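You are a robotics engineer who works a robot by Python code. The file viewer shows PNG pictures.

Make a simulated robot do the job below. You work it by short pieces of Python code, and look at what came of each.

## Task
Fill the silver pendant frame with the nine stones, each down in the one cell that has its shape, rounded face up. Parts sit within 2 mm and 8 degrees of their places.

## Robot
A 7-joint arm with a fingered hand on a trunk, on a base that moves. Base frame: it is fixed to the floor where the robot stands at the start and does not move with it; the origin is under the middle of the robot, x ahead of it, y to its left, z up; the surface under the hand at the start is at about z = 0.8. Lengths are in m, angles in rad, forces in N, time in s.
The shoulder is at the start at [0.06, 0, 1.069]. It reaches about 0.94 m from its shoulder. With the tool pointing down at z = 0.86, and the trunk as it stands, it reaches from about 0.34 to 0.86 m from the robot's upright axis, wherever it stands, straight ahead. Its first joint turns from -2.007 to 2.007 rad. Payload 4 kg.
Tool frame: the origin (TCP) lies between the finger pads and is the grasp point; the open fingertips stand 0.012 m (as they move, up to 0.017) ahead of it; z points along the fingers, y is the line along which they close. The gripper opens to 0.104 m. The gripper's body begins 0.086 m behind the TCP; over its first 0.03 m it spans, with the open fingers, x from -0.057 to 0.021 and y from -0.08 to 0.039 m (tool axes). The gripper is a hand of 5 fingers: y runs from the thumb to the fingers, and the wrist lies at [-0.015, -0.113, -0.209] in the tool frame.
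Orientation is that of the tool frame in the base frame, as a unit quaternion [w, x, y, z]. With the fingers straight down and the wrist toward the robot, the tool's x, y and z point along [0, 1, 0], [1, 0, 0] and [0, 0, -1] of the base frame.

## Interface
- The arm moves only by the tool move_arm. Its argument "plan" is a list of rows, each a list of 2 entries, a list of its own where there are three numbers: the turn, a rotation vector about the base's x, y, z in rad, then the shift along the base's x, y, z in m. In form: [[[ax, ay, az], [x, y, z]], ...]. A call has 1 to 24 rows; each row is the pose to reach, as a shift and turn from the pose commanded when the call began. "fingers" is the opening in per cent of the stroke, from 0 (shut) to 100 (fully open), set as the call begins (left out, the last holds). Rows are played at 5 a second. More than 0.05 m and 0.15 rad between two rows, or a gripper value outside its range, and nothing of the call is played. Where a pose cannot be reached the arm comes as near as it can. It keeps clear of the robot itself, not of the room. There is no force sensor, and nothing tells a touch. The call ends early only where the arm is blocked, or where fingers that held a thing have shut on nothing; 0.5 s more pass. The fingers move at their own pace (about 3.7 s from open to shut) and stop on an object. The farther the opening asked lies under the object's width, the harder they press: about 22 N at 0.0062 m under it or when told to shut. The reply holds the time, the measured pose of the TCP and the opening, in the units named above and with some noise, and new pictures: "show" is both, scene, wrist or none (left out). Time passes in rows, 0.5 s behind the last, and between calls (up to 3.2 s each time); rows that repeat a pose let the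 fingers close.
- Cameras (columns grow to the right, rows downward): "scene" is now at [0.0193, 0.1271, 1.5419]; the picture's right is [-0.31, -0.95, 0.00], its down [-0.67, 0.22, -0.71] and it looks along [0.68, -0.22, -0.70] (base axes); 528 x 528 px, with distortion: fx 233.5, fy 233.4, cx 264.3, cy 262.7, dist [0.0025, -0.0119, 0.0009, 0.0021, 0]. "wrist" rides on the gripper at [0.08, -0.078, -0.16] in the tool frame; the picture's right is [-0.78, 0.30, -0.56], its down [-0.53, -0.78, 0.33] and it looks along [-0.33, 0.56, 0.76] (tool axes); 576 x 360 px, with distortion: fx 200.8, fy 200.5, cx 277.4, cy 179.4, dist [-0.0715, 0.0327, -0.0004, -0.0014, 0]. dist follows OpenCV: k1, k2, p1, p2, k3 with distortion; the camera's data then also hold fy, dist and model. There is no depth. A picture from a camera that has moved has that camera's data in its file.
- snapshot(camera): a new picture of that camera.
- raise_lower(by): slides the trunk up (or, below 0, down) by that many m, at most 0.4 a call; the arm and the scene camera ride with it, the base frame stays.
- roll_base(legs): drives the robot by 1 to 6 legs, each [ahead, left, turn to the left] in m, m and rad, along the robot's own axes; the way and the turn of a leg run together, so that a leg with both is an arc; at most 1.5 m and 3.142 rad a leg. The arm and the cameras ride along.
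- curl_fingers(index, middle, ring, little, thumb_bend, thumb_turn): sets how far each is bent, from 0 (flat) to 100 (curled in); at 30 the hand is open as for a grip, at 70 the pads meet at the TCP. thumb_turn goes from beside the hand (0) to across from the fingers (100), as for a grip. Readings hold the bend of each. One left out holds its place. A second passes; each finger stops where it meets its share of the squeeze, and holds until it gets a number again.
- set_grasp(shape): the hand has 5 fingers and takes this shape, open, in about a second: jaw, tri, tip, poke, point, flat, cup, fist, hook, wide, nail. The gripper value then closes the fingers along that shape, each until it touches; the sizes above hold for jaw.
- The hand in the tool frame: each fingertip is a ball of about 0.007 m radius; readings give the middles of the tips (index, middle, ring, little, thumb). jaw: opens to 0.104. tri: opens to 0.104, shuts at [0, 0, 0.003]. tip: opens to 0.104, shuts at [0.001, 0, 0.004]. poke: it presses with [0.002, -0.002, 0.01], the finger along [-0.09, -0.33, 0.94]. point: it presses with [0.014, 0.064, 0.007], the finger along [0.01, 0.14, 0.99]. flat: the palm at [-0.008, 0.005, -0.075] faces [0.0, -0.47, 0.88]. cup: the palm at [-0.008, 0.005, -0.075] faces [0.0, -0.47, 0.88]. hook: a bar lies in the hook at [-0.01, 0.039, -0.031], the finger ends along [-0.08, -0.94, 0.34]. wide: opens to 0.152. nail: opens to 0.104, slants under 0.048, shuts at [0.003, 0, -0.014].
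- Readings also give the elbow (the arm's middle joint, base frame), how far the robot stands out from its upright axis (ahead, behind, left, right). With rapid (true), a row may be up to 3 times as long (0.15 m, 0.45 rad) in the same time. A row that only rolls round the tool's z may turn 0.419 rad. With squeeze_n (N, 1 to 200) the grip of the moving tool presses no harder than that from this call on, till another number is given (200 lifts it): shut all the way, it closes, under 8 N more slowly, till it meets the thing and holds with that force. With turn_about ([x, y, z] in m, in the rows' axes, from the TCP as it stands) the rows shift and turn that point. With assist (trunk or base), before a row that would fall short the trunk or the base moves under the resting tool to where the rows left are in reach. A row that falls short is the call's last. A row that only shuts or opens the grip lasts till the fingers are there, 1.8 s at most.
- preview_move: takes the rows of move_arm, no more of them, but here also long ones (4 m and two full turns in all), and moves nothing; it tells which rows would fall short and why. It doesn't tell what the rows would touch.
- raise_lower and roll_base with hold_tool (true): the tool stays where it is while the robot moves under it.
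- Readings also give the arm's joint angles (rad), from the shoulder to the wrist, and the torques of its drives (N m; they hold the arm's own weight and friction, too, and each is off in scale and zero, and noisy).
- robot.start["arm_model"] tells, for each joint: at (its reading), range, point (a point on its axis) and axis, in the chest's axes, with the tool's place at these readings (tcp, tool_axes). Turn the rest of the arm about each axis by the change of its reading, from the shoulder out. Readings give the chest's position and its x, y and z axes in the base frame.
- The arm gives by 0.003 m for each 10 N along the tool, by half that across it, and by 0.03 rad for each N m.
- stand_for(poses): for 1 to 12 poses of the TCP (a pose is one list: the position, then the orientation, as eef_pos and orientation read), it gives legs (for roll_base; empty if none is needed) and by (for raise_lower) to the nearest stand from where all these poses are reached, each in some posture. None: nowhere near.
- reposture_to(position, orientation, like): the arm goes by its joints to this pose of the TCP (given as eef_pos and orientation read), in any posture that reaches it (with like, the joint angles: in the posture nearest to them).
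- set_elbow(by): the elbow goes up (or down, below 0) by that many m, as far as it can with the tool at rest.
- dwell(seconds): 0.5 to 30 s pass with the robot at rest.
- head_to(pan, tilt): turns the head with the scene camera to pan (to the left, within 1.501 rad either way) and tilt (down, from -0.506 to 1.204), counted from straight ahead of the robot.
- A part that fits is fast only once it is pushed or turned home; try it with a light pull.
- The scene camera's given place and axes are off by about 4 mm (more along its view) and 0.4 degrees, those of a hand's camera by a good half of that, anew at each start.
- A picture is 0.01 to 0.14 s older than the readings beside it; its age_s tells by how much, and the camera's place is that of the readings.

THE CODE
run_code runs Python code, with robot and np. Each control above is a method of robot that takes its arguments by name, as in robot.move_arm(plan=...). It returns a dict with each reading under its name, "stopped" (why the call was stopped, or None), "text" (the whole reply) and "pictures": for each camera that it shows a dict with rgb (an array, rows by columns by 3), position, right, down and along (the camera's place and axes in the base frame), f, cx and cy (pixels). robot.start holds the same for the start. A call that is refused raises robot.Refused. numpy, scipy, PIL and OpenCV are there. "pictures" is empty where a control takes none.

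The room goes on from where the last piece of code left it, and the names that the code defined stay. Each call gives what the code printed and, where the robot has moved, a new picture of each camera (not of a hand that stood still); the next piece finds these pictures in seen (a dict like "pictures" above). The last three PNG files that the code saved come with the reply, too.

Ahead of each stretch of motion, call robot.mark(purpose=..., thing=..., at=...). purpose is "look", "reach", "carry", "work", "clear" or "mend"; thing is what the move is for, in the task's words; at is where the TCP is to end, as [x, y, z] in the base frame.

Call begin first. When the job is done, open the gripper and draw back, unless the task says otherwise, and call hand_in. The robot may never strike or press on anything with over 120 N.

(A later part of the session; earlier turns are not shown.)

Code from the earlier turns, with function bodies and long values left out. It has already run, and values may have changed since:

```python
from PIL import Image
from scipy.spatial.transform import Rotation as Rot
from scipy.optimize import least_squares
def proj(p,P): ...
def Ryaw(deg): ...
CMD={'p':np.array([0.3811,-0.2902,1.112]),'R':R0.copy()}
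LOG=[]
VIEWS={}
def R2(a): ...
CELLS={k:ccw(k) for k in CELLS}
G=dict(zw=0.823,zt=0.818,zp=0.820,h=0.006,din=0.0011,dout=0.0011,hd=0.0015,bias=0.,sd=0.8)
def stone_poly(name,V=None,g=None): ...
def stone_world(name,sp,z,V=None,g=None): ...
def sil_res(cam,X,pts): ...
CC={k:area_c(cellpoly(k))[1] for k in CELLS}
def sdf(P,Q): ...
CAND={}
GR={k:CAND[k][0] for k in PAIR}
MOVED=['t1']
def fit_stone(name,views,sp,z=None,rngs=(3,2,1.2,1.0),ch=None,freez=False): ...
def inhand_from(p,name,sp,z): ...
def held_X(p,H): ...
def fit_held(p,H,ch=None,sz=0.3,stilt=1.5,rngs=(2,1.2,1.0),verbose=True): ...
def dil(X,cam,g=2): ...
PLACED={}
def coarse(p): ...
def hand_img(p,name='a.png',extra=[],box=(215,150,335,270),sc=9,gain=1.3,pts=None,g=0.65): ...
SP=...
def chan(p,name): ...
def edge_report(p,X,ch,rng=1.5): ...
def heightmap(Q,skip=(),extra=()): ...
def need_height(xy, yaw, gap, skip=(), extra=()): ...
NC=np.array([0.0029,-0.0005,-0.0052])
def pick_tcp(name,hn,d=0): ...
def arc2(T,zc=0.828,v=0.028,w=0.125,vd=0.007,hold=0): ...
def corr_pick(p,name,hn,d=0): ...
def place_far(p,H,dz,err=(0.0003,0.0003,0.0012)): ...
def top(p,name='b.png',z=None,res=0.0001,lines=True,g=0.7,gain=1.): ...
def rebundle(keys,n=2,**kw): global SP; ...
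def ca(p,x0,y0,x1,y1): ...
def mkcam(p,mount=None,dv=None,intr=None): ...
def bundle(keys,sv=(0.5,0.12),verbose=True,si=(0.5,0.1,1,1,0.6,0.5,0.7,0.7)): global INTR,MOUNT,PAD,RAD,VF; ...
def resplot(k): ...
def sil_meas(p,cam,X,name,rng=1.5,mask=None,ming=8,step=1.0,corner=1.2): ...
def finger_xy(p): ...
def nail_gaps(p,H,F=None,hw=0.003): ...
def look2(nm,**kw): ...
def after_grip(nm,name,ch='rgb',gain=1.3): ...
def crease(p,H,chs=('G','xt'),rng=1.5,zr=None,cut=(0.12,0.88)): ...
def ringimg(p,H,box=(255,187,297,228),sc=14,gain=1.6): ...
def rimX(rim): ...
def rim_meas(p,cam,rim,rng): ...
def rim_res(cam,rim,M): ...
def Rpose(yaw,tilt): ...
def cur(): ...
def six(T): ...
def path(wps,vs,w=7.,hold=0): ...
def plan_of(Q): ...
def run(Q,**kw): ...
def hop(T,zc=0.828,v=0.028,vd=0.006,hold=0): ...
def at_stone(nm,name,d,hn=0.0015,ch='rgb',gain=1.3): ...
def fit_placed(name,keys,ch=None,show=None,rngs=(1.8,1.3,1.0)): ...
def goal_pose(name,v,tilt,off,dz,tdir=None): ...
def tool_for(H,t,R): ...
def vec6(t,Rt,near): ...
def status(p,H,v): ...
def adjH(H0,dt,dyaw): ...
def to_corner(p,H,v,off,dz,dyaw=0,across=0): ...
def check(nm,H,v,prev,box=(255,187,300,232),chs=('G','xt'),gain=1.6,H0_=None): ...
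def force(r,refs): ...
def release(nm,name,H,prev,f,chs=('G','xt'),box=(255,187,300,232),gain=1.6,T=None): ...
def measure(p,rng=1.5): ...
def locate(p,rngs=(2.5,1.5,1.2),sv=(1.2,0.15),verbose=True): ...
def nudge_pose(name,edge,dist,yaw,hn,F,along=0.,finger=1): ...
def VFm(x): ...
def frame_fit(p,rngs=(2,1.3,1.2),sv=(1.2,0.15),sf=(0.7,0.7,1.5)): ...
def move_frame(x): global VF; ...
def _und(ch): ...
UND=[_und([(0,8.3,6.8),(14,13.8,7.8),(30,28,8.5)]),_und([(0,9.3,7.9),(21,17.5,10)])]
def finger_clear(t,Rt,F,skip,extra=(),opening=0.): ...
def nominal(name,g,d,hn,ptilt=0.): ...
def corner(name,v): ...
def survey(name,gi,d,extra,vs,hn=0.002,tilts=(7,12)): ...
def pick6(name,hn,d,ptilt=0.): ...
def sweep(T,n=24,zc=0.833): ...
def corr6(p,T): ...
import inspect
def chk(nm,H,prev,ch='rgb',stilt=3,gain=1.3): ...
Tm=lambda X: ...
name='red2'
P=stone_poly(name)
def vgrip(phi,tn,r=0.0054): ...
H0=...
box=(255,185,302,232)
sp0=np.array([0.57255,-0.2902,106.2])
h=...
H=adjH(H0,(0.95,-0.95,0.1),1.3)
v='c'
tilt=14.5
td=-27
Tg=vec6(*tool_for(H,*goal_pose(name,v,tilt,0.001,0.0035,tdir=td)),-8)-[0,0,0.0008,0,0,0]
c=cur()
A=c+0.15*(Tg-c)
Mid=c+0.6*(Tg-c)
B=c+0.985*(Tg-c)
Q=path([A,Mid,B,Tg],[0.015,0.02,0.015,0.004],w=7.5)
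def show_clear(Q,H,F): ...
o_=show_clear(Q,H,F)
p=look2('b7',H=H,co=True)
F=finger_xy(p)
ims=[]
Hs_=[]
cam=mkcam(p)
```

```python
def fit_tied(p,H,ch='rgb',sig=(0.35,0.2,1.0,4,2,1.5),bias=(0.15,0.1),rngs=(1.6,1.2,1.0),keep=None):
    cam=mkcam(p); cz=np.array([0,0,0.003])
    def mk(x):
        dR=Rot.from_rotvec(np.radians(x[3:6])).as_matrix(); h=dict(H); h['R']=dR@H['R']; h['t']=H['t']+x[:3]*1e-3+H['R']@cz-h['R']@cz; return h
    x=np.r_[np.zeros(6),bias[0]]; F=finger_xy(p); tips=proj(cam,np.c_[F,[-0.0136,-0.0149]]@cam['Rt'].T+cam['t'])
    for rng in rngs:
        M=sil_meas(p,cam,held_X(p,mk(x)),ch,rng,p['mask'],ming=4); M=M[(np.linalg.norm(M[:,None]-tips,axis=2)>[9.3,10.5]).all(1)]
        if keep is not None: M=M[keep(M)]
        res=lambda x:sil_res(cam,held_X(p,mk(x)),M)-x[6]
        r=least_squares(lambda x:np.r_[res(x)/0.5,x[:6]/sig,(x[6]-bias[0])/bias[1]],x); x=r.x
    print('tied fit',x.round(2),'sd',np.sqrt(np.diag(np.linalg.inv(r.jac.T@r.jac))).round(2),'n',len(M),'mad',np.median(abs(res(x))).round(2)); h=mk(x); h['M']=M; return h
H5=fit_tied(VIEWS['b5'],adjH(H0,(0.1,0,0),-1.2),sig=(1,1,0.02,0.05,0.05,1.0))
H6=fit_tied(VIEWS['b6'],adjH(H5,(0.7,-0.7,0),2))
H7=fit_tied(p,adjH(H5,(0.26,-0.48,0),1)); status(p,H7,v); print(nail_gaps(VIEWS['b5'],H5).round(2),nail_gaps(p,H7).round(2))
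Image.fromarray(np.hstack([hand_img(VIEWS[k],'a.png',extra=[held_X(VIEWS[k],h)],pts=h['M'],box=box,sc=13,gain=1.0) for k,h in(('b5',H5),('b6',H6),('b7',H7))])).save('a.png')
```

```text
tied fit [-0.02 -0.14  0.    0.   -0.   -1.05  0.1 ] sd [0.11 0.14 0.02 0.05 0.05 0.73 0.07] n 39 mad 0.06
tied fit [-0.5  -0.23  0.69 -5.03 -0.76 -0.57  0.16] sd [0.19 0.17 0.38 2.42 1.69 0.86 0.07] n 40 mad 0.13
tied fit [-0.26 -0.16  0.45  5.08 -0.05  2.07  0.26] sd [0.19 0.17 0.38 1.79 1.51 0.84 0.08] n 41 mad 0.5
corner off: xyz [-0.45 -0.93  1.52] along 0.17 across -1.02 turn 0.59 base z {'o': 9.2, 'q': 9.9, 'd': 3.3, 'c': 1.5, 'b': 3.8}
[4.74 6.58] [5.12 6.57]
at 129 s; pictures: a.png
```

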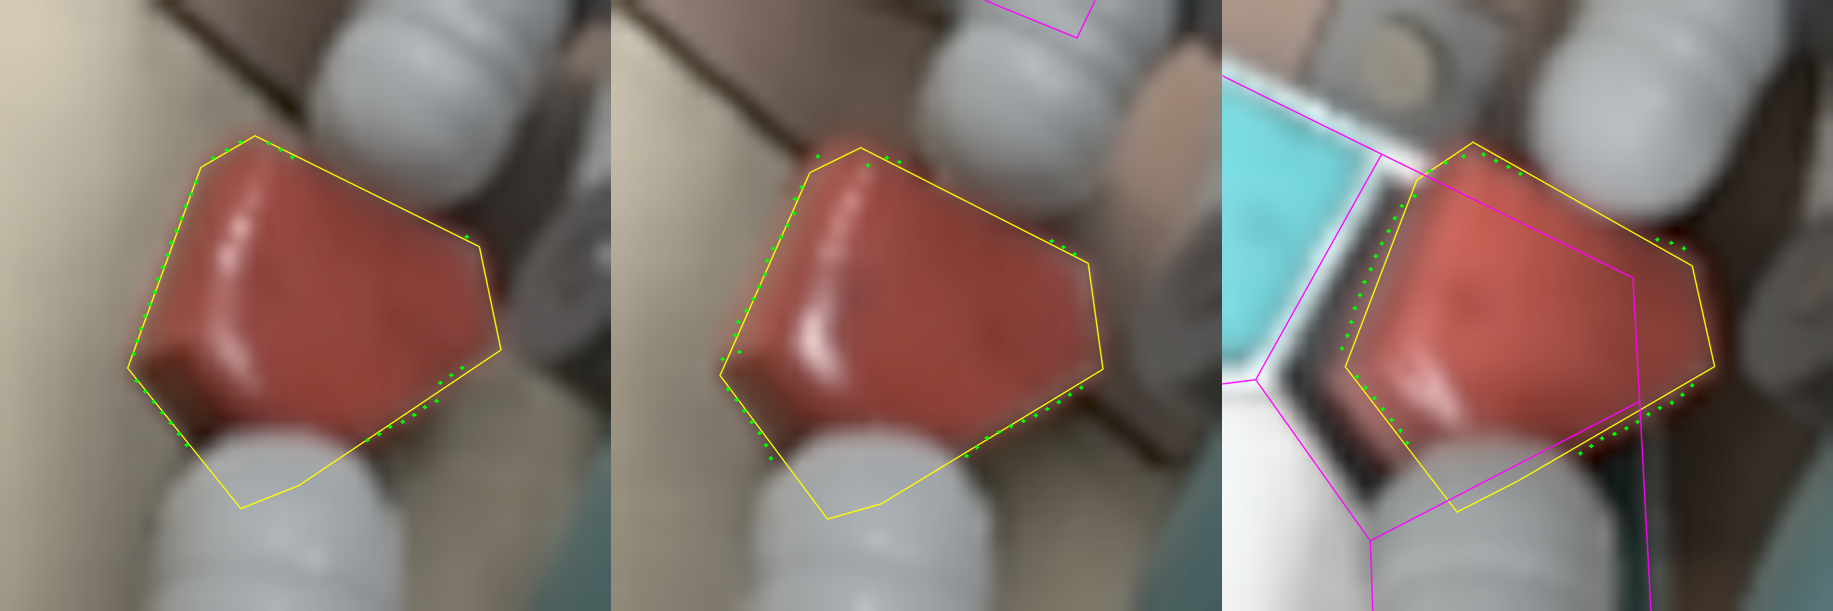

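```python
src=inspect.getsource(fit_tied).replace("keep=None):","keep=None,x0=None):").replace("x=np.r_[np.zeros(6),bias[0]];","x=np.r_[np.zeros(6) if x0 is None else x0,bias[0]];"); exec(src)
H7=fit_tied(p,adjH(H5,(0.26,-0.48,0),1),x0=[-0.3,-0.3,1.2,-6,-1,0]); status(p,H7,v); print(nail_gaps(p,H7).round(2))
H7b=fit_tied(p,adjH(H5,(0.26,-0.48,0),1),x0=[-0.3,-0.3,1.2,-6,-1,0],sig=(0.5,0.5,0.7,4,2,1.5)); status(p,H7b,v); print(nail_gaps(p,H7b).round(2))
Image.fromarray(np.hstack([hand_img(VIEWS[k],'a.png',extra=[held_X(VIEWS[k],h)],pts=h['M'],box=box,sc=13,gain=1.0) for k,h in(('b7',H7),('b7',H7b))]+[ringimg(p,H7,box=box,gain=1.2,sc=13)])).save('a.png')
cam=mkcam(p); err=vec6(cam['t'],cam['Rt'],-4)-cur()
for tl,td_ in ((9,-30),(11,-30),(13,-30)):
    t_,R_=goal_pose(name,v,tl,0.001,-0.001,tdir=td_)
    print(tl,td_,((vec6(*tool_for(H7,t_,R_),-8)-err-cur())*[1e3,1e3,1e3,1,1,1]).round(1),[finger_clear(*tool_for(H7,*goal_pose(name,v,tl,o_,dz,tdir=td_)),F,[name],(),op) for o_,dz,op in((0.001,-0.001,0),(0,-0.0018,0),(0,-0.0018,0.002))],((np.c_[P,np.zeros(5)]@R_.T+t_)[:,2]*1e3-G['zw']*1e3).round(1))
```

```text
tied fit [-0.31 -0.26  1.33 -5.43 -0.98 -0.05  0.24] sd [0.19 0.17 0.37 2.37 1.7  0.86 0.07] n 43 mad 0.13
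corner off: xyz [ 0.67 -0.88  2.46] along 1.05 across -0.33 turn 2.27 base z {'o': 6.5, 'q': 6.4, 'd': 3.1, 'c': 2.5, 'b': 4.2}
[5.01 6.28]
tied fit [ 0.06 -0.71  0.53 -4.4  -1.23  0.02  0.22] sd [0.25 0.26 0.49 2.4  1.67 0.84 0.07] n 43 mad 0.12
corner off: xyz [ 0.29 -0.56  3.22] along 0.56 across -0.3 turn 2.25 base z {'o': 7.6, 'q': 7.6, 'd': 4.0, 'c': 3.2, 'b': 4.9}
[5.43 5.83]
9 -30 [-1.1  1.9 -3.5 -2.3 -0.4  0.3] [[3.3, 2.8], [2.4, 2.3], [2.0, 2.0]] [ 3.   3.  -0.2 -1.   0.5]
11 -30 [-1.1  1.9 -3.  -2.3  0.6  2.1] [[3.3, 4.0], [2.5, 3.2], [2.1, 3.1]] [ 3.8  3.9 -0.1 -1.   0.8]
13 -30 [-1.   1.9 -2.4 -2.3  1.6  3.8] [[3.4, 4.8], [2.6, 4.1], [2.1, 4.0]] [ 4.7  4.8  0.1 -1.   1.1]
at 129 s; pictures: a.png
```

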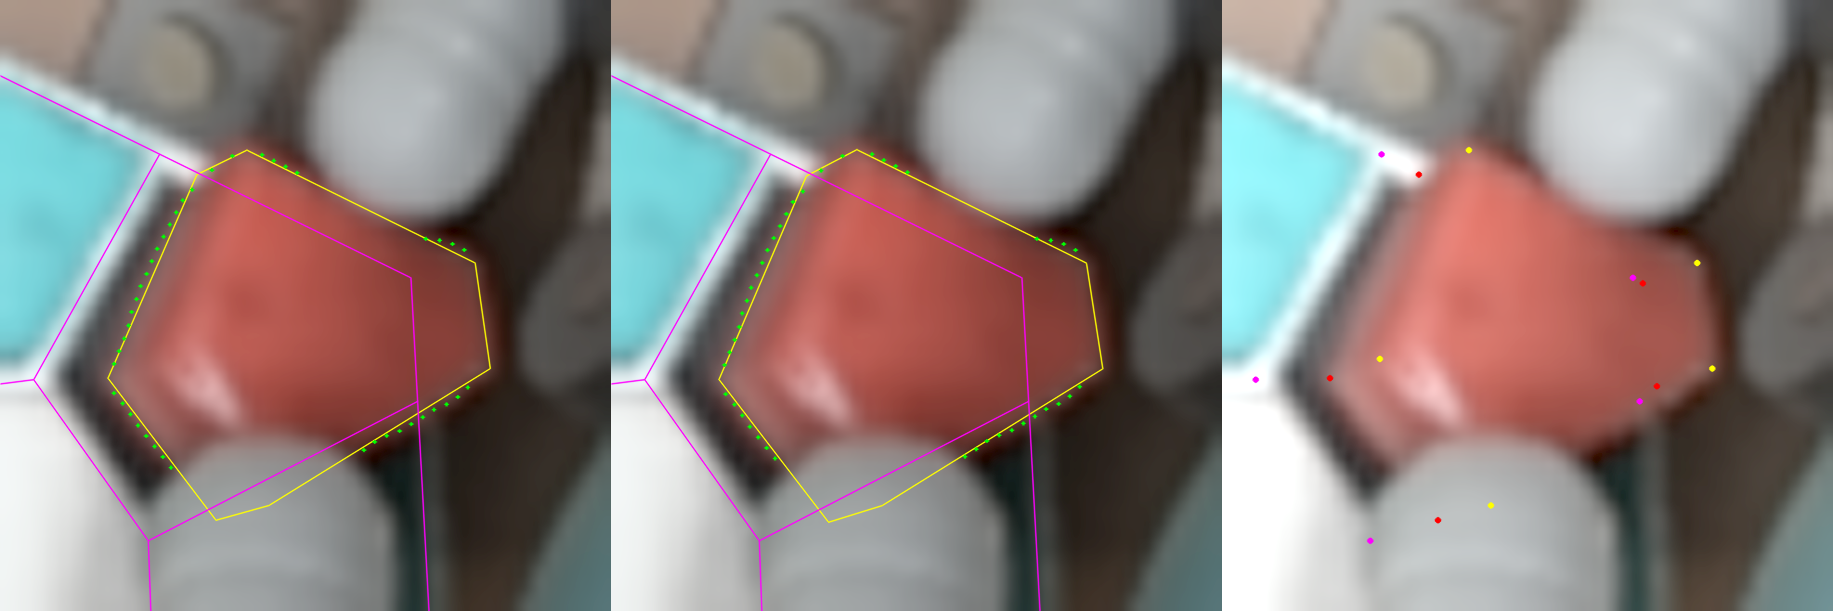

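```python
H=H7
T1=to_corner(p,H,v,1.3e-3,-0.0011,dyaw=-1.6,across=0.0003); T2=to_corner(p,H,v,-1.1e-3,-0.0022,dyaw=-1.6)
c=cur(); T0=T1.copy(); T0[2]+=0.002
Q=path([T0,T1,T2],0.0012,w=2.5); print(((Q-c)*[1e3,1e3,1e3,1,1,1]).round(2))
robot.mark(purpose='carry',thing='second red stone',at=T2[:3].tolist())
ref=[LOG[-1]]
r=run(Q)
p=look2('b8',H=H,co=True); F=finger_xy(p); print((F*1e3).round(2).tolist()); status(p,H,v); frame_fit(p); print(force(LOG[-1],ref))
for k in('b7','b8'): edge_report(VIEWS[k],held_X(VIEWS[k],H),'rgb')
Image.fromarray(np.hstack([ringimg(VIEWS[k],H,box=box,gain=1.3,sc=13) for k in('b7','b8')])).save('a.png')
```

```text
corner off: xyz [ 0.67 -0.88  2.46] along 1.05 across -0.33 turn 2.27 base z {'o': 6.5, 'q': 6.4, 'd': 3.1, 'c': 2.5, 'b': 4.2}
step [-1.27  2.19 -3.56 -1.6   0.23 -0.17]
corner off: xyz [ 0.67 -0.88  2.46] along 1.05 across -0.33 turn 2.27 base z {'o': 6.5, 'q': 6.4, 'd': 3.1, 'c': 2.5, 'b': 4.2}
step [ 0.52  0.57 -4.66 -1.6   0.23 -0.17]
[[-0.39  0.67 -0.3  -0.49  0.07 -0.05]
 [-1.05  1.81 -0.99 -1.32  0.19 -0.14]
 [-1.27  2.19 -1.81 -1.6   0.23 -0.17]
 [-1.27  2.19 -3.03 -1.6   0.23 -0.17]
 [-1.12  2.06 -3.85 -1.6   0.23 -0.17]
 [-0.14  1.17 -4.42 -1.6   0.23 -0.17]
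 [ 0.52  0.57 -4.66 -1.6   0.23 -0.17]]
t 130.7 stopped None pos [0.5688, -0.2389, 0.8157] err mm [0.1 0.2 0.6] rot err deg [ 0.03  0.19 -0.07] w 0.019
  bend [72.0, 97.0, 98.0, 99.0, 50.0, 100.0] tips [[0.0028, 0.0165, -0.0138], [-0.0086, -0.0041, -0.0525], [-0.0253, -0.0058, -0.06], [-0.0359, -0.0069, -0.0655], [0.002, -0.0184, -0.0154]] 
  q [0.848, 0.906, 0.426, 1.548, -0.072, 0.335, -0.428] tau [-0.25, -18.09, 2.41, -5.58, 0.13, -0.52, 0.0] chest [0.002, -0.0002, 1.0689] base [-0.0001, -0.0015, 0.005]
settled err mm [0.03 0.34 0.9 ] deg [ 0.17  0.1  -0.09]
[ 0.  -0.5  0.   0.   0.   0. ]
dv [-0.09 -0.43 -0.37 -0.14 -0.2   0.06] n 96 495 ridge 0.07 cost 0.39 stone pts {'blue': 99, 'orange': 117}
  frame-only shift [0.02 0.01] ridge 0.068
vision tcp [ 0.5687 -0.2392  0.8156] err [-0.04 -0.08  0.53] rot [ 0.03 -0.1  -0.03]
[[2.61, 16.69], [3.05, -17.74]]
corner off: xyz [ 0.13  0.14 -1.7 ] along 0.02 across 0.19 turn 0.76 base z {'o': 2.4, 'q': 2.3, 'd': -1.1, 'c': -1.7, 'b': 0.0}
frame shift at pin mm, turn deg [-0.13 -0.06  0.  ] dv [-0.2  -0.5  -0.29 -0.13 -0.28  0.02] n 97 ridge 0.062 cost 0.38
[ 0.6  0.3 -1.2]
rgb n-58: k=16 off=0.08 ang=-4.3 sd=0.29 | n-143: k=11 off=0.24 ang=1.9 sd=0.10 | n156: k=15 off=0.29 ang=0.4 sd=0.20 | n64: k=18 off=0.34 ang=1.2 sd=0.43 | n8: k=6 off=0.40 ang=2.2 sd=0.08
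rgb n-58: k=15 off=0.49 ang=-1.4 sd=0.52 | n-143: k=11 off=-0.17 ang=-4.7 sd=0.40 | n156: k=15 off=0.52 ang=-3.4 sd=0.04 | n64: k=18 off=0.33 ang=1.2 sd=0.43 | n8: k=6 off=0.37 ang=2.1 sd=0.07
at 131 s; pictures: scene, wrist, a.png
```

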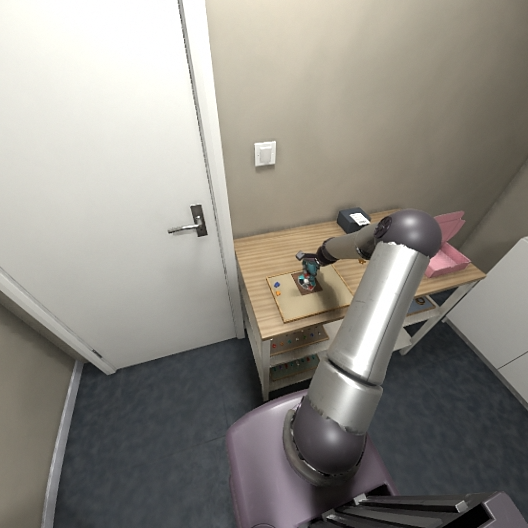

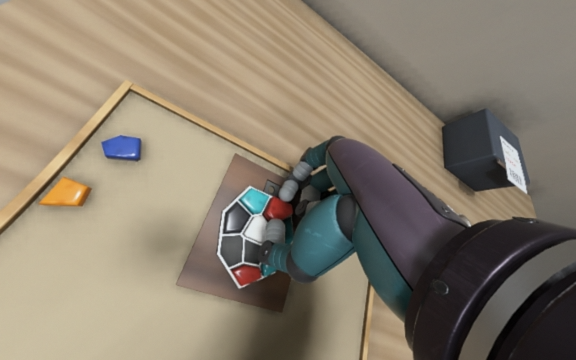

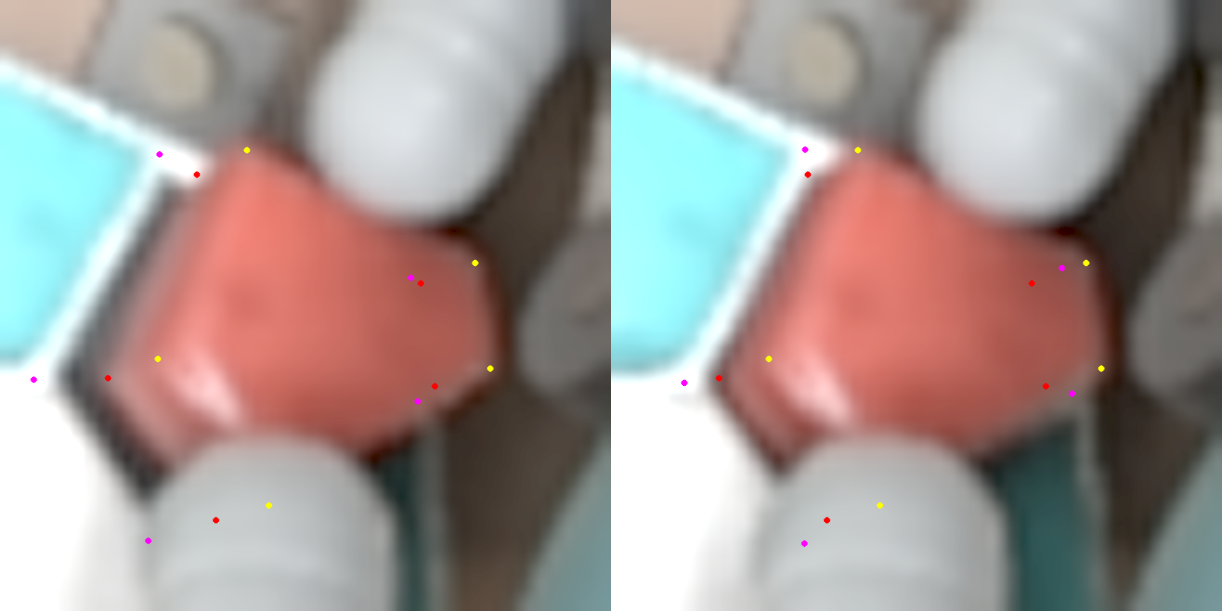

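```python
T2=to_corner(p,H,v,-0.9e-3,-0.0024)
ref=[LOG[-1]]
r=run(path([T2],0.0008))
p=look2('b9',H=H,co=True); F=finger_xy(p); print((F*1e3).round(2).tolist()); status(p,H,v); frame_fit(p); print(force(LOG[-1],ref))
for k in('b8','b9'): edge_report(VIEWS[k],held_X(VIEWS[k],H),'rgb')
cam=mkcam(p); print(finger_clear(cam['t'],cam['Rt'],F,[name]),finger_clear(cam['t'],cam['Rt'],F,[name],(),0.003))
Image.fromarray(np.hstack([ringimg(VIEWS[k],H,box=box,gain=1.3,sc=13) for k in('b8','b9')])).save('a.png')
```

```text
corner off: xyz [ 0.13  0.14 -1.7 ] along 0.02 across 0.19 turn 0.76 base z {'o': 2.4, 'q': 2.3, 'd': -1.1, 'c': -1.7, 'b': 0.0}
step [ 0.61 -0.66 -0.7   0.    0.    0.  ]
t 131.6 stopped None pos [0.5692, -0.2404, 0.814] err mm [-0.1 -0.6 -0.4] rot err deg [ 0.03  0.19 -0.07] w 0.019
  bend [72.0, 97.0, 98.0, 99.0, 50.0, 100.0] tips [[0.0028, 0.0165, -0.0138], [-0.0086, -0.0041, -0.0525], [-0.0253, -0.0058, -0.06], [-0.0359, -0.0069, -0.0655], [0.002, -0.0184, -0.0154]] 
  q [0.85, 0.911, 0.426, 1.543, -0.072, 0.337, -0.429] tau [0.62, -19.33, 2.04, -5.6, 0.13, -0.68, 0.01] chest [0.002, -0.0001, 1.0689] base [-0.0001, -0.0015, 0.005]
settled err mm [0.68 0.14 0.56] deg [ 0.2   0.1  -0.03]
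[-1.  0.  0.  0.  0.  0.]
dv [-0.99 -0.48 -0.54 -0.45 -0.52 -0.13] n 88 491 ridge 0.132 cost 0.57 stone pts {'blue': 96, 'orange': 122}
  frame-only shift [-0.08  0.08] ridge 0.101
vision tcp [ 0.5689 -0.24    0.8144] err [-0.39 -0.26  0.02] rot [-0.25 -0.42 -0.15]
[[2.64, 16.62], [3.01, -17.71]]
corner off: xyz [ 0.37 -0.72 -2.8 ] along 0.72 across -0.37 turn 0.64 base z {'o': 1.1, 'q': 1.0, 'd': -2.2, 'c': -2.8, 'b': -1.1}
frame shift at pin mm, turn deg [ 0.31 -0.52 -0.02] dv [-0.75 -0.8  -0.62 -0.19 -0.3  -0.03] n 87 ridge 0.072 cost 0.4
[ 0.6  0.8 -1.9]
rgb n-58: k=15 off=0.49 ang=-1.4 sd=0.52 | n-143: k=11 off=-0.17 ang=-4.7 sd=0.40 | n156: k=15 off=0.52 ang=-3.4 sd=0.04 | n64: k=18 off=0.33 ang=1.2 sd=0.43 | n8: k=6 off=0.37 ang=2.1 sd=0.07
rgb n-58: k=16 off=0.18 ang=-5.7 sd=0.56 | n-143: k=10 off=-0.20 ang=-1.3 sd=0.04 | n156: k=15 off=0.84 ang=-3.4 sd=0.04 | n64: k=18 off=0.24 ang=0.3 sd=0.46 | n8: k=6 off=0.46 ang=0.0 sd=0.17
[1.5, 0.5] [5.5, 0.9]
at 132 s; pictures: scene, wrist, a.png
```

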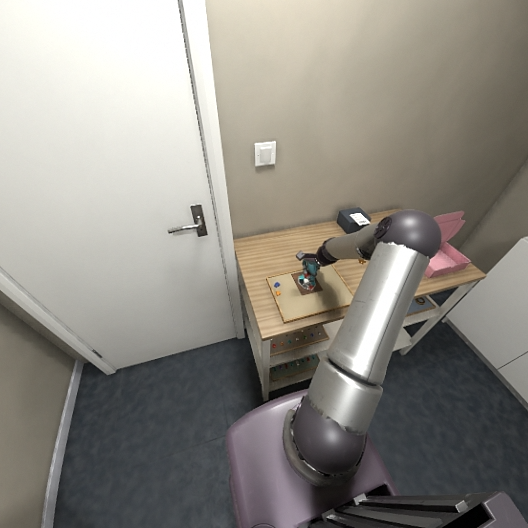

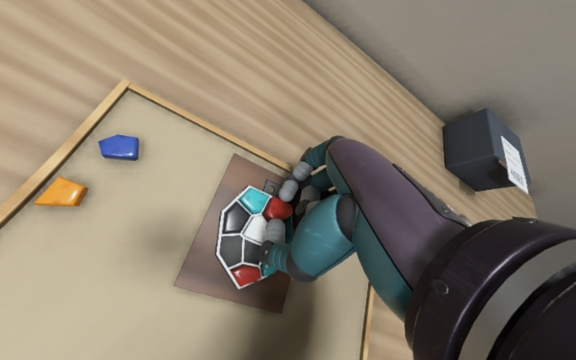

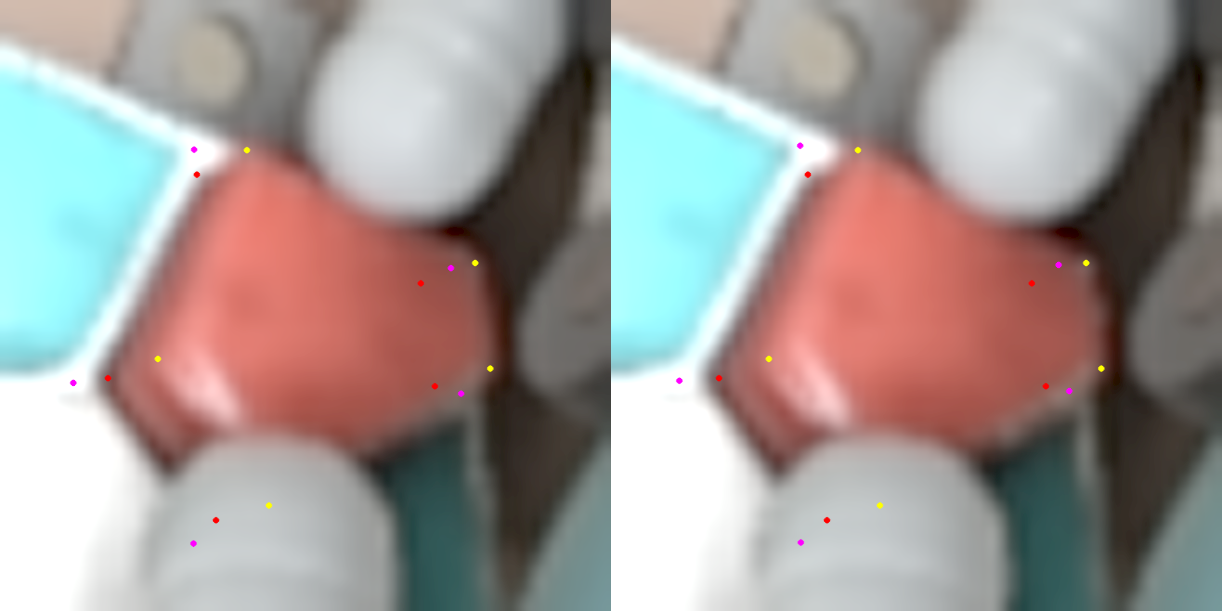

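```python
move_frame(np.array([0.35,-0.5,0]))
robot.mark(purpose='clear',thing='second red stone',at=cur()[:3].tolist())
p=release('b10',name,H,'b9',25,chs=('xred','R'),box=box,gain=1.3)
frame_fit(p)
```

```text
t 132.9 stopped None pos [0.5691, -0.2406, 0.8143] err mm [-0.2 -0.8 -0.1] rot err deg [ 0.03  0.19 -0.07] w 0.0258
  bend [71.0, 93.0, 95.0, 97.0, 50.0, 100.0] tips [[0.0035, 0.0198, -0.0142], [-0.0084, -0.0041, -0.0484], [-0.0255, -0.0064, -0.0558], [-0.0371, -0.0067, -0.0631], [0.0029, -0.0215, -0.0146]] 
  q [0.85, 0.909, 0.426, 1.543, -0.072, 0.337, -0.429] tau [-0.08, -18.6, 2.58, -5.16, 0.23, -0.56, 0.06] chest [0.002, -0.0002, 1.0689] base [-0.0001, -0.0015, 0.005]
settled err mm [ 0.57 -0.1   0.88] deg [ 0.19  0.1  -0.04]
[-0.5 -0.5  0.   0.   0.   0. ]
dv [-0.68 -0.8  -0.7  -0.17 -0.28 -0.02] n 96 506 ridge 0.088 cost 0.39 stone pts {'blue': 99, 'orange': 125}
  frame-only shift [ 0.01 -0.01] ridge 0.085
vision tcp [ 0.5692 -0.2407  0.8146] err [-0.1  -0.9   0.18] rot [ 0.02 -0.18 -0.06]
   xred oq: k=12 off=0.38 ang=-0.1 sd=0.12 | qd: k=16 off=0.10 ang=-2.3 sd=0.07 | dc: k=8 off=0.58 ang=1.7 sd=0.12 | cb: k=20 off=-0.07 ang=-0.1 sd=0.06 | bo: k=18 off=1.93 ang=-0.2 sd=0.16
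   R oq: k=9 off=-0.40 ang=-1.4 sd=0.18 | qd: k=16 off=0.13 ang=-3.9 sd=0.22 | dc: k=8 off=0.81 ang=-2.0 sd=0.03 | cb: k=20 off=1.52 ang=-1.4 sd=0.14
frame shift at pin mm, turn deg [-0.04  0.1   0.09] dv [-0.71 -0.79 -0.67 -0.19 -0.3  -0.03] n 96 ridge 0.08 cost 0.39
at 133 s; pictures: scene, wrist, a.png
```

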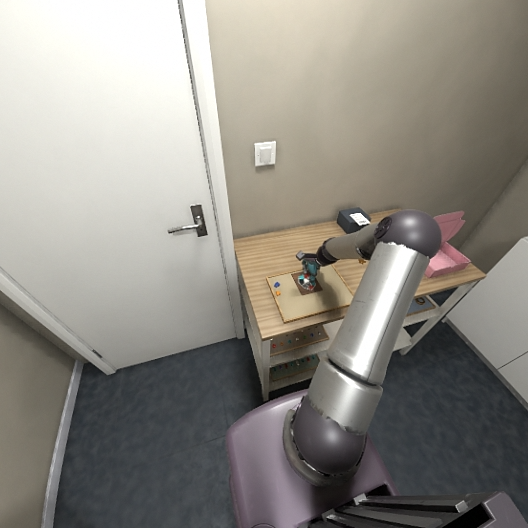

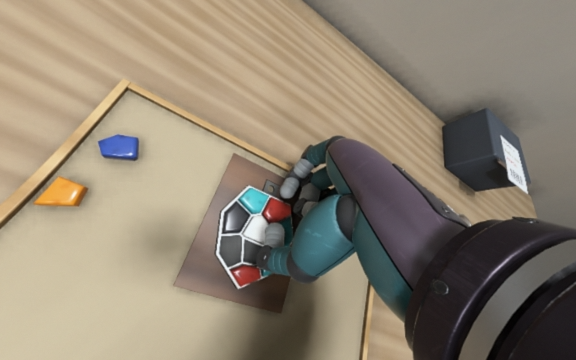

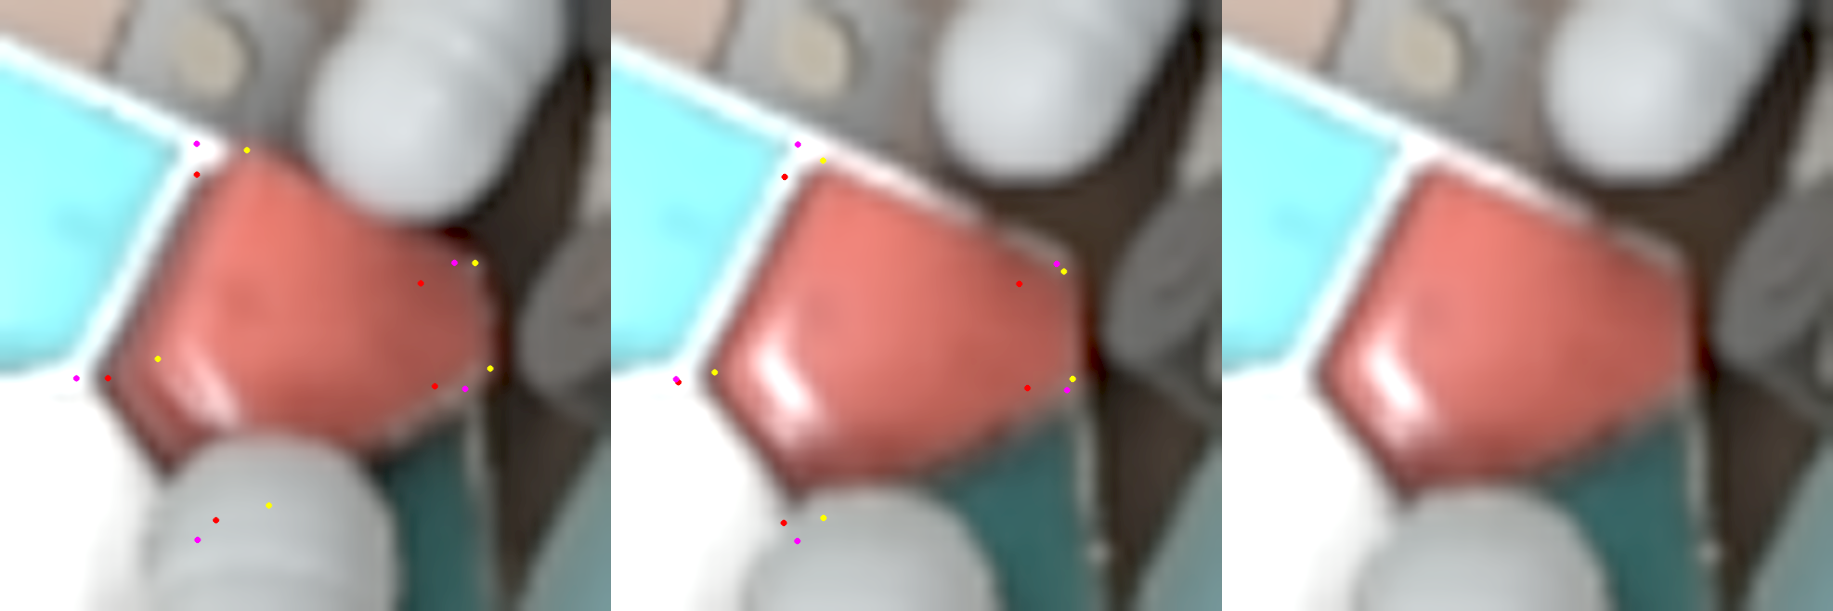

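```python
PLACED['red2']=(np.r_[CC['B'],0],G['zw']-0.0026)
UND0=[tuple(a.copy() for a in u) for u in UND]
def with_knuckle(S0,R0,U0):
    S,L_,U=UND0[0]; s,l=np.meshgrid(np.arange(-R0,R0,0.0005),np.arange(-R0,R0,0.0005)); m=s*s+l*l<R0*R0*0.9
    return (np.r_[S,S0+s[m]],np.r_[L_,l[m]+0.001],np.r_[U,U0+R0-np.sqrt(R0*R0-s[m]**2-l[m]**2)])
UND=list(UND)
for S0,R0,U0 in ((0.020,0.009,0.003),(0.022,0.009,0.0035),(0.025,0.009,0.0037),(0.028,0.009,0.004)):
    UND[0]=with_knuckle(S0,R0,U0)
    print(S0,[(k,finger_clear(mkcam(VIEWS[k])['t'],mkcam(VIEWS[k])['Rt'],finger_xy(VIEWS[k]),['red2']+(['white'] if k[0]=='d' else []))[0]) for k in ('b2','b3','b4','b5','d2','d3','d8')])
UND[0]=with_knuckle(0.022,0.009,0.0035)
name='orange'; GR[name]=CAND[name][1]
for pt in (0,):
  for hn in (0.002,0.0028):
    Tp,cl=pick6(name,hn,-180,pt); Hn,Fn=nominal(name,GR[name],-180,hn,pt); print(Tp.round(4),cl)
    for v_,tl,td_ in (('t',10,None),('t',12,None),('t',10,70),('t',12,70),('t',14,70),('tv',10,None),('v',12,None),('v',12,125)):
        t_,R_=goal_pose(name,v_,tl,0.001,-0.001,tdir=td_); P=stone_poly(name)
        print('   ',v_,tl,td_,[finger_clear(*tool_for(Hn,*goal_pose(name,v_,tl,o_,dz,tdir=td_)),Fn,[name],(),op) for o_,dz,op in((0.001,-0.001,0),(0,-0.0018,0),(0,-0.0018,0.0025))],CELLS['G'],((np.c_[P,np.zeros(4)]@R_.T+t_)[:,2]*1e3-G['zw']*1e3).round(1))
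fit_stone(name,[VIEWS[k] for k in('b10','d10','d6')],SP[name],ch='xorange'); print(SP[name])
```

```text
0.02 [('b2', -0.3), ('b3', -0.3), ('b4', 0.6), ('b5', 0.9), ('d2', 1.6), ('d3', 1.1), ('d8', 5.6)]
0.022 [('b2', -0.4), ('b3', -0.5), ('b4', -0.3), ('b5', -0.1), ('d2', 1.6), ('d3', 1.1), ('d8', 5.6)]
0.025 [('b2', -0.7), ('b3', -0.7), ('b4', -1.3), ('b5', -1.3), ('d2', 1.6), ('d3', 1.1), ('d8', 5.6)]
0.028 [('b2', -0.1), ('b3', -0.2), ('b4', -1.5), ('b5', -1.5), ('d2', 0.8), ('d3', 1.1), ('d8', 5.6)]
Traceback (most recent call last):
  File "code87", line 4, in pick6
    Hn,Fn=nominal(name,GR[name],d,hn,ptilt); sp=SP[name]; t,Rt=tool_for(Hn,np.r_[sp[:2],G['zt']],Rz(np.radians(sp[2])))
          ~~~~~~~^^^^^^^^^^^^^^^^^^^^^^^^^^
  File "code79", line 16, in nominal
    yaw=g['phi']+d; u=np.array([np.cos(np.radians(yaw)),np.sin(np.radians(yaw))]); Rt=Rpose(yaw,ptilt*np.array([-u[1],u[0]]))
                                                                                      ~~~~~^^^^^^^^^^^^^^^^^^^^^^^^^^^^^^^^^^
  File "code67", line 3, in Rpose
    def Rpose(yaw,tilt): return Rot.from_rotvec(np.r_[np.radians(tilt),0]).as_matrix()@Ryaw(yaw)
                                                                                       ~~~~^^^^^
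  File "code4", line 12, in Ryaw
    def Ryaw(deg): return Rz(np.radians(deg))@R0
                          ~~~~~~~~~~~~~~~~~~~^~~
ValueError: matmul: Input operand 1 does not have enough dimensions (has 0, gufunc core with signature (n?,k),(k,m?)->(n?,m?) requires 1)
at 133 s; pictures: none, as the robot has not moved
```

```python
R0=np.array([[0,1,0],[1,0,0],[0,0,-1.]]); print(np.abs(Rpose(CMD['yaw'],CMD['tilt'])-CMD['R']).max())
import types
used=set()
for k_,f_ in list(globals().items()):
    if isinstance(f_,types.FunctionType):
        def names(c):
            s=set(c.co_names)
            for x in c.co_consts:
                if isinstance(x,types.CodeType): s|=names(x)
            return s
        if f_.__globals__ is globals(): used|={n_ for n_ in names(f_.__code__) if n_ in globals() and not callable(globals()[n_]) and not isinstance(globals()[n_],types.ModuleType)}
print(sorted(used))
UND[0]=with_knuckle(0.0205,0.009,0.003)
for pt in (0,):
  for hn in (0.002,0.0028):
    Tp,cl=pick6(name,hn,-180,pt); Hn,Fn=nominal(name,GR[name],-180,hn,pt); print(Tp.round(4),cl)
    for v_,tl,td_ in (('t',10,None),('t',12,None),('t',10,70),('t',12,70),('t',14,70),('tv',10,None),('v',12,None),('v',12,125)):
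        t_,R_=goal_pose(name,v_,tl,0.001,-0.001,tdir=td_); P=stone_poly(name)
        print('   ',v_,tl,td_,[finger_clear(*tool_for(Hn,*goal_pose(name,v_,tl,o_,dz,tdir=td_)),Fn,[name],(),op) for o_,dz,op in((0.001,-0.001,0),(0,-0.0018,0),(0,-0.0018,0.0025))],CELLS['G'],((np.c_[P,np.zeros(4)]@R_.T+t_)[:,2]*1e3-G['zw']*1e3).round(1))
fit_stone(name,[VIEWS[k] for k in('b10','d10','d6')],SP[name],ch='xorange'); print(SP[name])
```

```text
0.0
['AM', 'AX', 'CAND', 'CB', 'CC', 'CELLS', 'CMD', 'COLS', 'CR', 'CT', 'FRTOT', 'G', 'GK', 'GP', 'GR', 'INN', 'INTR', 'ISOUT', 'LOG', 'MOUNT', 'MOVED', 'NAMES', 'NC', 'OUT', 'PAD', 'PAIR', 'PIN', 'PLACED', 'PT', 'QR', 'R0', 'RAD', 'RIM', 'SP', 'SP0', 'T', 'TIPOBS', 'UND', 'UND0', 'VF', 'VI', 'VIEWS', 'W0', 'box', 'c0', 'ie', 'n', 'o', 'q0', 'qv', 'robot', 'v', 'va', 'x']
[ 0.5321 -0.1006  0.8074  7.4227  0.      0.    ] [1.7, 2.0]
    t 10 None [[0.7, 2.1], [0.3, 1.2], [-0.4, 0.8]] vwst [ 1.5  3.1  1.8 -1. ]
    t 12 None [[1.5, 2.2], [1.1, 1.4], [0.4, 0.9]] vwst [ 2.   3.9  2.3 -1. ]
    t 10 70 [[1.1, 1.8], [0.7, 1.0], [0.0, 2.5]] vwst [ 0.8  2.8  2.3 -1. ]
    t 12 70 [[2.1, 1.9], [1.7, 1.1], [1.0, 2.1]] vwst [ 1.1  3.6  2.9 -1. ]
    t 14 70 [[3.1, 2.0], [2.7, 1.2], [2.0, 1.6]] vwst [ 1.5  4.3  3.5 -1. ]
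    tv 10 None [[-6.9, 0.8], [-7.8, 0.0], [-8.4, 0.5]] vwst [-1.4 -3.7 -3.9 -0.6]
    v 12 None [[-0.4, 1.2], [-1.0, 0.4], [-1.7, 2.7]] vwst [-1.   0.7  3.3  1.3]
    v 12 125 [[0.4, 1.0], [-0.2, 0.2], [-0.9, 1.4]] vwst [-1.   1.3  3.3  0.1]
[ 0.5321 -0.1006  0.8082  7.4227  0.      0.    ] [2.5, 2.8]
    t 10 None [[1.6, 2.9], [1.1, 2.0], [0.5, 4.4]] vwst [ 1.5  3.1  1.8 -1. ]
    t 12 None [[2.3, 3.0], [1.9, 2.2], [1.2, 4.1]] vwst [ 2.   3.9  2.3 -1. ]
    t 10 70 [[2.0, 2.6], [1.6, 1.8], [0.9, 3.3]] vwst [ 0.8  2.8  2.3 -1. ]
    t 12 70 [[2.9, 2.7], [2.6, 1.9], [1.9, 2.8]] vwst [ 1.1  3.6  2.9 -1. ]
    t 14 70 [[3.9, 2.8], [3.6, 2.0], [2.9, 2.4]] vwst [ 1.5  4.3  3.5 -1. ]
    tv 10 None [[-6.1, 1.6], [-7.0, 0.8], [-7.6, 1.3]] vwst [-1.4 -3.7 -3.9 -0.6]
    v 12 None [[0.4, 2.0], [-0.2, 1.2], [-0.9, 3.5]] vwst [-1.   0.7  3.3  1.3]
    v 12 125 [[1.2, 1.8], [0.6, 1.0], [-0.0, 2.1]] vwst [-1.   1.3  3.3  0.1]
orange fit [530.79 -97.02  91.28  -0.  ] n [112, 86, 79] mad 0.26 mean -0.32
[ 0.53068373 -0.09683324 91.3727421 ]
at 133 s; pictures: none, as the robot has not moved
```

```python
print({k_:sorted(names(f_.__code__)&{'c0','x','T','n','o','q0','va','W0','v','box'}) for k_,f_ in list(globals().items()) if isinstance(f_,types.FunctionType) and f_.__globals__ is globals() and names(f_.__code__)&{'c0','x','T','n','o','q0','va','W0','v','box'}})
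HN=0.0026
Tp,cl=pick6(name,HN,-180,0); Th=Tp+[0,0,0.009,0,0,0]
robot.mark(purpose='reach',thing='orange stone',at=Tp[:3].tolist())
Q=hop(Th,zc=0.829); print(len(Q),[finger_clear(q[:3],Rpose(q[3],q[4:]),finger_xy(p),[]) for q in Q])
```

```text
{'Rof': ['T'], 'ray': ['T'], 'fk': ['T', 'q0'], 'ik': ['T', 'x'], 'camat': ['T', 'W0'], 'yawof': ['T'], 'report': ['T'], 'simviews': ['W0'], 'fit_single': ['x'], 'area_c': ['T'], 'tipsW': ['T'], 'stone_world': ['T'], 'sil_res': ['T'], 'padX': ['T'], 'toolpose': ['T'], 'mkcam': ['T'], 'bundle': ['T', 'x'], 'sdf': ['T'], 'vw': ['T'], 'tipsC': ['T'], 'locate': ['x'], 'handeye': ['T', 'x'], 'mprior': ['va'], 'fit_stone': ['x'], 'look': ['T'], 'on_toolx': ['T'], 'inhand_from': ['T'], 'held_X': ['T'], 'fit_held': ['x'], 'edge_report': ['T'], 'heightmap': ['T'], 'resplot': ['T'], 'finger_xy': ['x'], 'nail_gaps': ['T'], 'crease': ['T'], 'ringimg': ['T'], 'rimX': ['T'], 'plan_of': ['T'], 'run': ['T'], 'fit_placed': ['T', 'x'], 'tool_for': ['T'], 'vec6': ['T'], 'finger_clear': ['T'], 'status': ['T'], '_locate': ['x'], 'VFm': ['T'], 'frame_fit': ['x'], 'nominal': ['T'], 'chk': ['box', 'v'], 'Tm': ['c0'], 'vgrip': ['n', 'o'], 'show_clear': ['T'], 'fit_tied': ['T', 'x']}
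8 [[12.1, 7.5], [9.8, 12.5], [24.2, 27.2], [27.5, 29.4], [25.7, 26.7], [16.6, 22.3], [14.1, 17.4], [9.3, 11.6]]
at 133 s; pictures: none, as the robot has not moved
```

```python
Q=hop(Th,zc=0.829,v=0.022,vd=0.005)
r=run(Q,fingers=21)
MOVED.append(name)
p=look2('g1',co=True); old=SP[name].copy()
sp,M=fit_stone(name,[p],SP[name],ch='xorange',rngs=(2,1.2,1.0)); print('was',(old*[1e3,1e3,1]).round(2)); sp2,M=fit_stone(name,[p],SP[name],ch='rgb',rngs=(2,1.2,1.0)); fit_stone(name,[p],SP[name],ch='orange',rngs=(2,1.2,1.0)); print((finger_xy(p)*1e3).round(2).tolist())
hand_img(p,extra=[stone_world(name,sp2,G['zt'])],pts=M[0],box=(240,173,315,253),sc=12,gain=1.1);
```

```text
t 135.4 stopped None pos [0.5326, -0.099, 0.8176] err mm [0.5 1.6 0.6] rot err deg [ 0.14  0.33 -0.13] w 0.0223
  bend [72.0, 93.0, 95.0, 96.0, 50.0, 100.0] tips [[0.0033, 0.0181, -0.0141], [-0.0081, -0.0044, -0.0471], [-0.0247, -0.0074, -0.0552], [-0.0359, -0.0078, -0.0624], [0.0018, -0.0197, -0.0149]] 
  q [0.761, 0.764, 0.504, 1.972, -0.113, -0.079, -0.49] tau [-0.49, -14.81, 2.22, -3.73, 0.04, -0.78, 0.05] chest [0.0031, 0.0, 1.0693] base [-0.0001, -0.0015, 0.005]
settled err mm [0.29 0.87 0.48] deg [ 0.21  0.19 -0.13]
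[-0.5  0.   0.   0.   0.   0. ]
dv [-0.34  0.52  0.1   0.01 -0.05  0.02] n 33 126 ridge 0.102 cost 0.18 stone pts {'blue': 0}
  frame-only shift [-0.04 -0.02] ridge 0.092
vision tcp [ 0.532  -0.0992  0.8176] err [-0.09  1.37  0.58] rot [ 0.22  0.14 -0.11]
orange fit [530.26 -97.95  84.5   -0.  ] n [37] mad 0.16 mean -0.13
was [530.68 -96.83  91.37]
orange fit [530.5  -96.46  91.56  -0.  ] n [47] mad 0.14 mean 0.01
orange fit [529.44 -97.73  91.98  -0.  ] n [34] mad 0.16 mean 0.04
[[2.58, 18.26], [3.35, -19.14]]
at 135 s; pictures: scene, wrist, a.png
```

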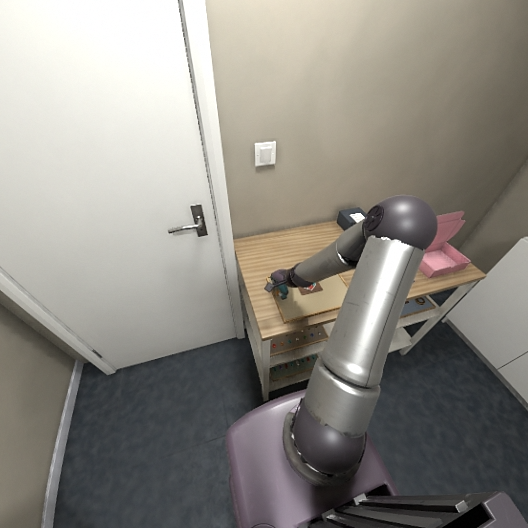

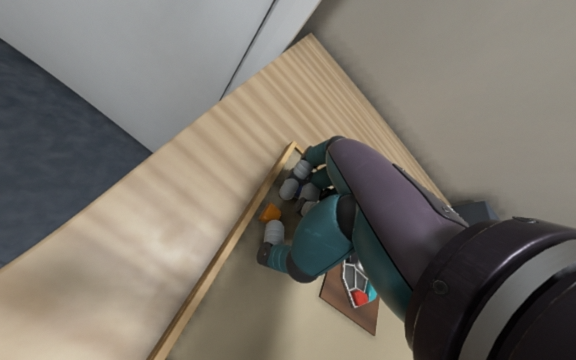

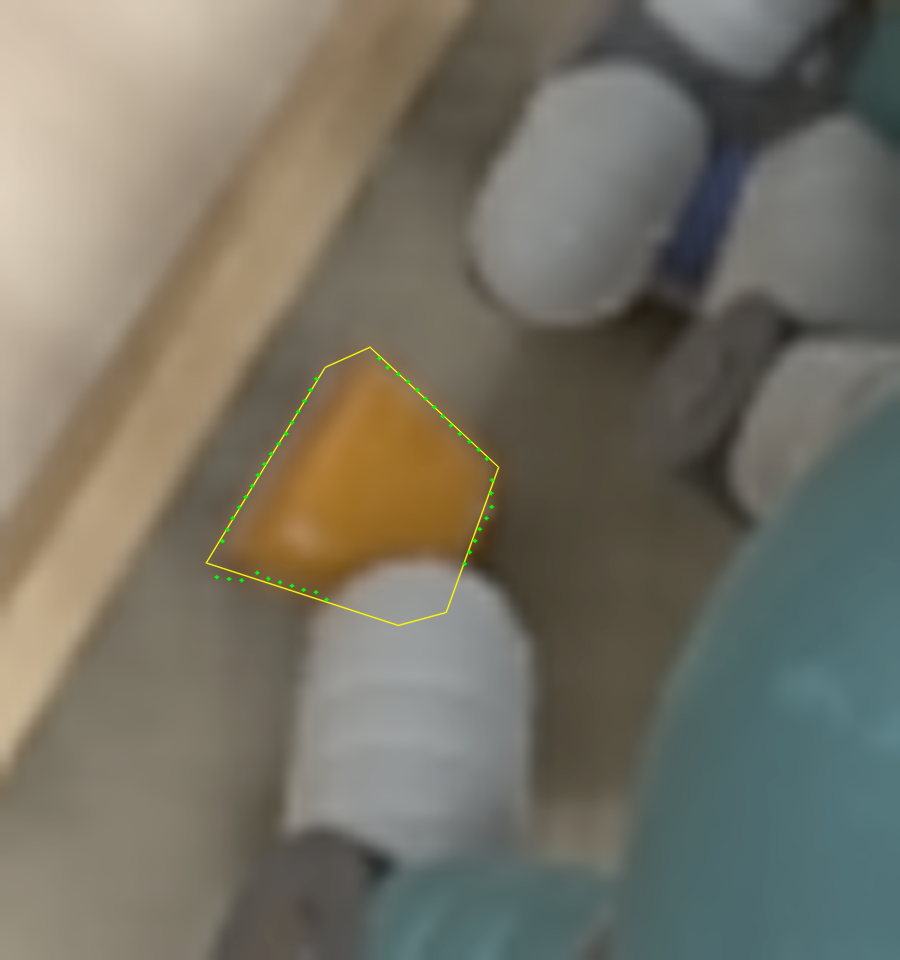

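```python
F=finger_xy(p); SP[name]=(sp2+old)/2
Tp,cl=pick6(name,HN,-180,0); Tp[:3]+=Ryaw(Tp[3])[:,0]*0.0008
for op in (0,-0.0016):
    S,L_,U=UND[0]; X=np.c_[F[0,0]+L_,F[0,1]+op+S-0.0054,NC[2]-U]@Ryaw(Tp[3]).T+Tp[:3]
    Xb=stone_poly('blue')@R2(np.radians(SP['blue'][2])).T+SP['blue'][:2]; d_=sdf(Xb,X[:,:2]); h_=X[:,2]-G['zt']
    print(finger_clear(Tp[:3],Ryaw(Tp[3]),F,[name],(),op),'dist to blue',(np.hypot(np.maximum(d_,0),np.maximum(h_-0.0075,0)).min()*1e3).round(1))
print(Xb.round(4))
```

```text
[1.9, 2.6] dist to blue 0.5
[2.6, 2.6] dist to blue 1.1
[[ 0.58   -0.1032]
 [ 0.5695 -0.0957]
 [ 0.5614 -0.1023]
 [ 0.5675 -0.1198]
 [ 0.5702 -0.121 ]
 [ 0.5835 -0.1153]]
at 135 s; pictures: none, as the robot has not moved
```

```python
Tp[:3]-=Ryaw(Tp[3])[:,1]*0.0009
T=corr6(p,Tp); T[2]-=0.0003
ref=[LOG[-1]]
r=run(path([T],0.003),fingers=17)
p=look2('g2',co=True)
sp,M=fit_stone(name,[p],SP[name],ch='rgb',rngs=(1.5,1.2,1.0))
H0=inhand_from(p,name,sp,G['zt']); hn=(H0['t'][2]-NC[2])*1e3; F=finger_xy(p); gaps=nail_gaps(p,H0,hw=0.0005)
print('in hand',H0['t'].round(4),'nail height',round(hn,1),'fingers',(F*1e3).round(2).tolist(),'gaps',gaps.round(2),'nominal',nominal(name,GR[name],-180,HN)[0]['t'].round(4),force(LOG[-1],ref))
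if 1.8<hn<3.2 and abs(gaps[1]-gaps[0]-2)<2.5:
    r=run(np.array([cur()]),fingers=0,squeeze_n=5); SP[name]=sp
    p,H0=after_grip('g3',name,ch='rgb')
else: hand_img(p,extra=[stone_world(name,sp,G['zt'])],pts=M[0],box=(240,173,315,253),sc=12,gain=1.3)
```

```text
correction [-1.   -0.5  -9.58  0.21 -0.22 -0.14]
t 136.4 stopped None pos [0.532, -0.1011, 0.8083] err mm [ 0.9 -0.   1.2] rot err deg [ 0.14  0.33 -0.13] w 0.0173
  bend [73.0, 93.0, 95.0, 96.0, 50.0, 100.0] tips [[0.0023, 0.016, -0.0151], [-0.0081, -0.0044, -0.0471], [-0.0247, -0.0074, -0.0559], [-0.0359, -0.0078, -0.0624], [0.0029, -0.0159, -0.0152]] 
  q [0.757, 0.789, 0.496, 1.97, -0.119, -0.098, -0.494] tau [0.14, -14.53, 2.47, -3.56, -0.04, -0.75, -0.01] chest [0.0031, 0.0001, 1.0693] base [-0.0001, -0.0015, 0.005]
settled err mm [0.2  0.87 1.74] deg [ 0.28  0.16 -0.19]
[0.5 1.  0.  0.  0.  0. ]
dv [ 0.21  0.76 -0.49 -0.1   0.1   0.07] n 26 120 ridge 0.112 cost 0.19 stone pts {'blue': 0}
  frame-only shift [0.14 0.09] ridge 0.086
vision tcp [ 0.5316 -0.0994  0.8084] err [0.54 1.72 1.25] rot [ 0.18  0.27 -0.12]
orange fit [530.72 -96.35  91.32   0.  ] n [48] mad 0.12 mean 0.08
in hand [ 0.0031 -0.0005 -0.0025] nail height 3.0 fingers [[3.13, 15.79], [2.73, -15.91]] gaps [7.62 7.63] nominal [ 0.0039 -0.0009 -0.0029] [0.2 0.4 0.4]
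t 137.7 stopped None pos [0.5318, -0.101, 0.8082] err mm [0.7 0.1 1.1] rot err deg [ 0.14  0.33 -0.13] w 0.0121
  bend [74.0, 97.0, 99.0, 100.0, 50.0, 100.0] tips [[0.0035, 0.0131, -0.0142], [-0.0083, -0.0043, -0.0539], [-0.0249, -0.0073, -0.061], [-0.0363, -0.0078, -0.0665], [0.0024, -0.014, -0.0152]] 
  q [0.757, 0.789, 0.496, 1.97, -0.119, -0.098, -0.494] tau [0.51, -14.93, 2.6, -3.51, 0.02, -0.63, 0.01] chest [0.003, 0.0001, 1.0693] base [-0.0001, -0.0015, 0.005]
settled err mm [-0.01  0.99  1.85] deg [ 0.29  0.2  -0.2 ]
dv [ 0.15  0.77 -0.56 -0.09  0.13  0.07] n 24 119 ridge 0.123 cost 0.18 stone pts {'blue': 0}
  frame-only shift [0.12 0.06] ridge 0.104
vision tcp [ 0.5314 -0.0993  0.8084] err [0.26 1.82 1.29] rot [ 0.19  0.33 -0.12]
orange fit [531.21 -95.42  94.19  -0.  ] n [35] mad 0.11 mean -0.03
in hand [ 0.0038  0.0003 -0.0025] nail height 3.0 fingers [[3.1, 12.87], [2.66, -13.74]] gaps [3.64 5.85] [4.06 6.45] yaw vs plan -2.9
at 138 s; pictures: scene, wrist, a.png
```

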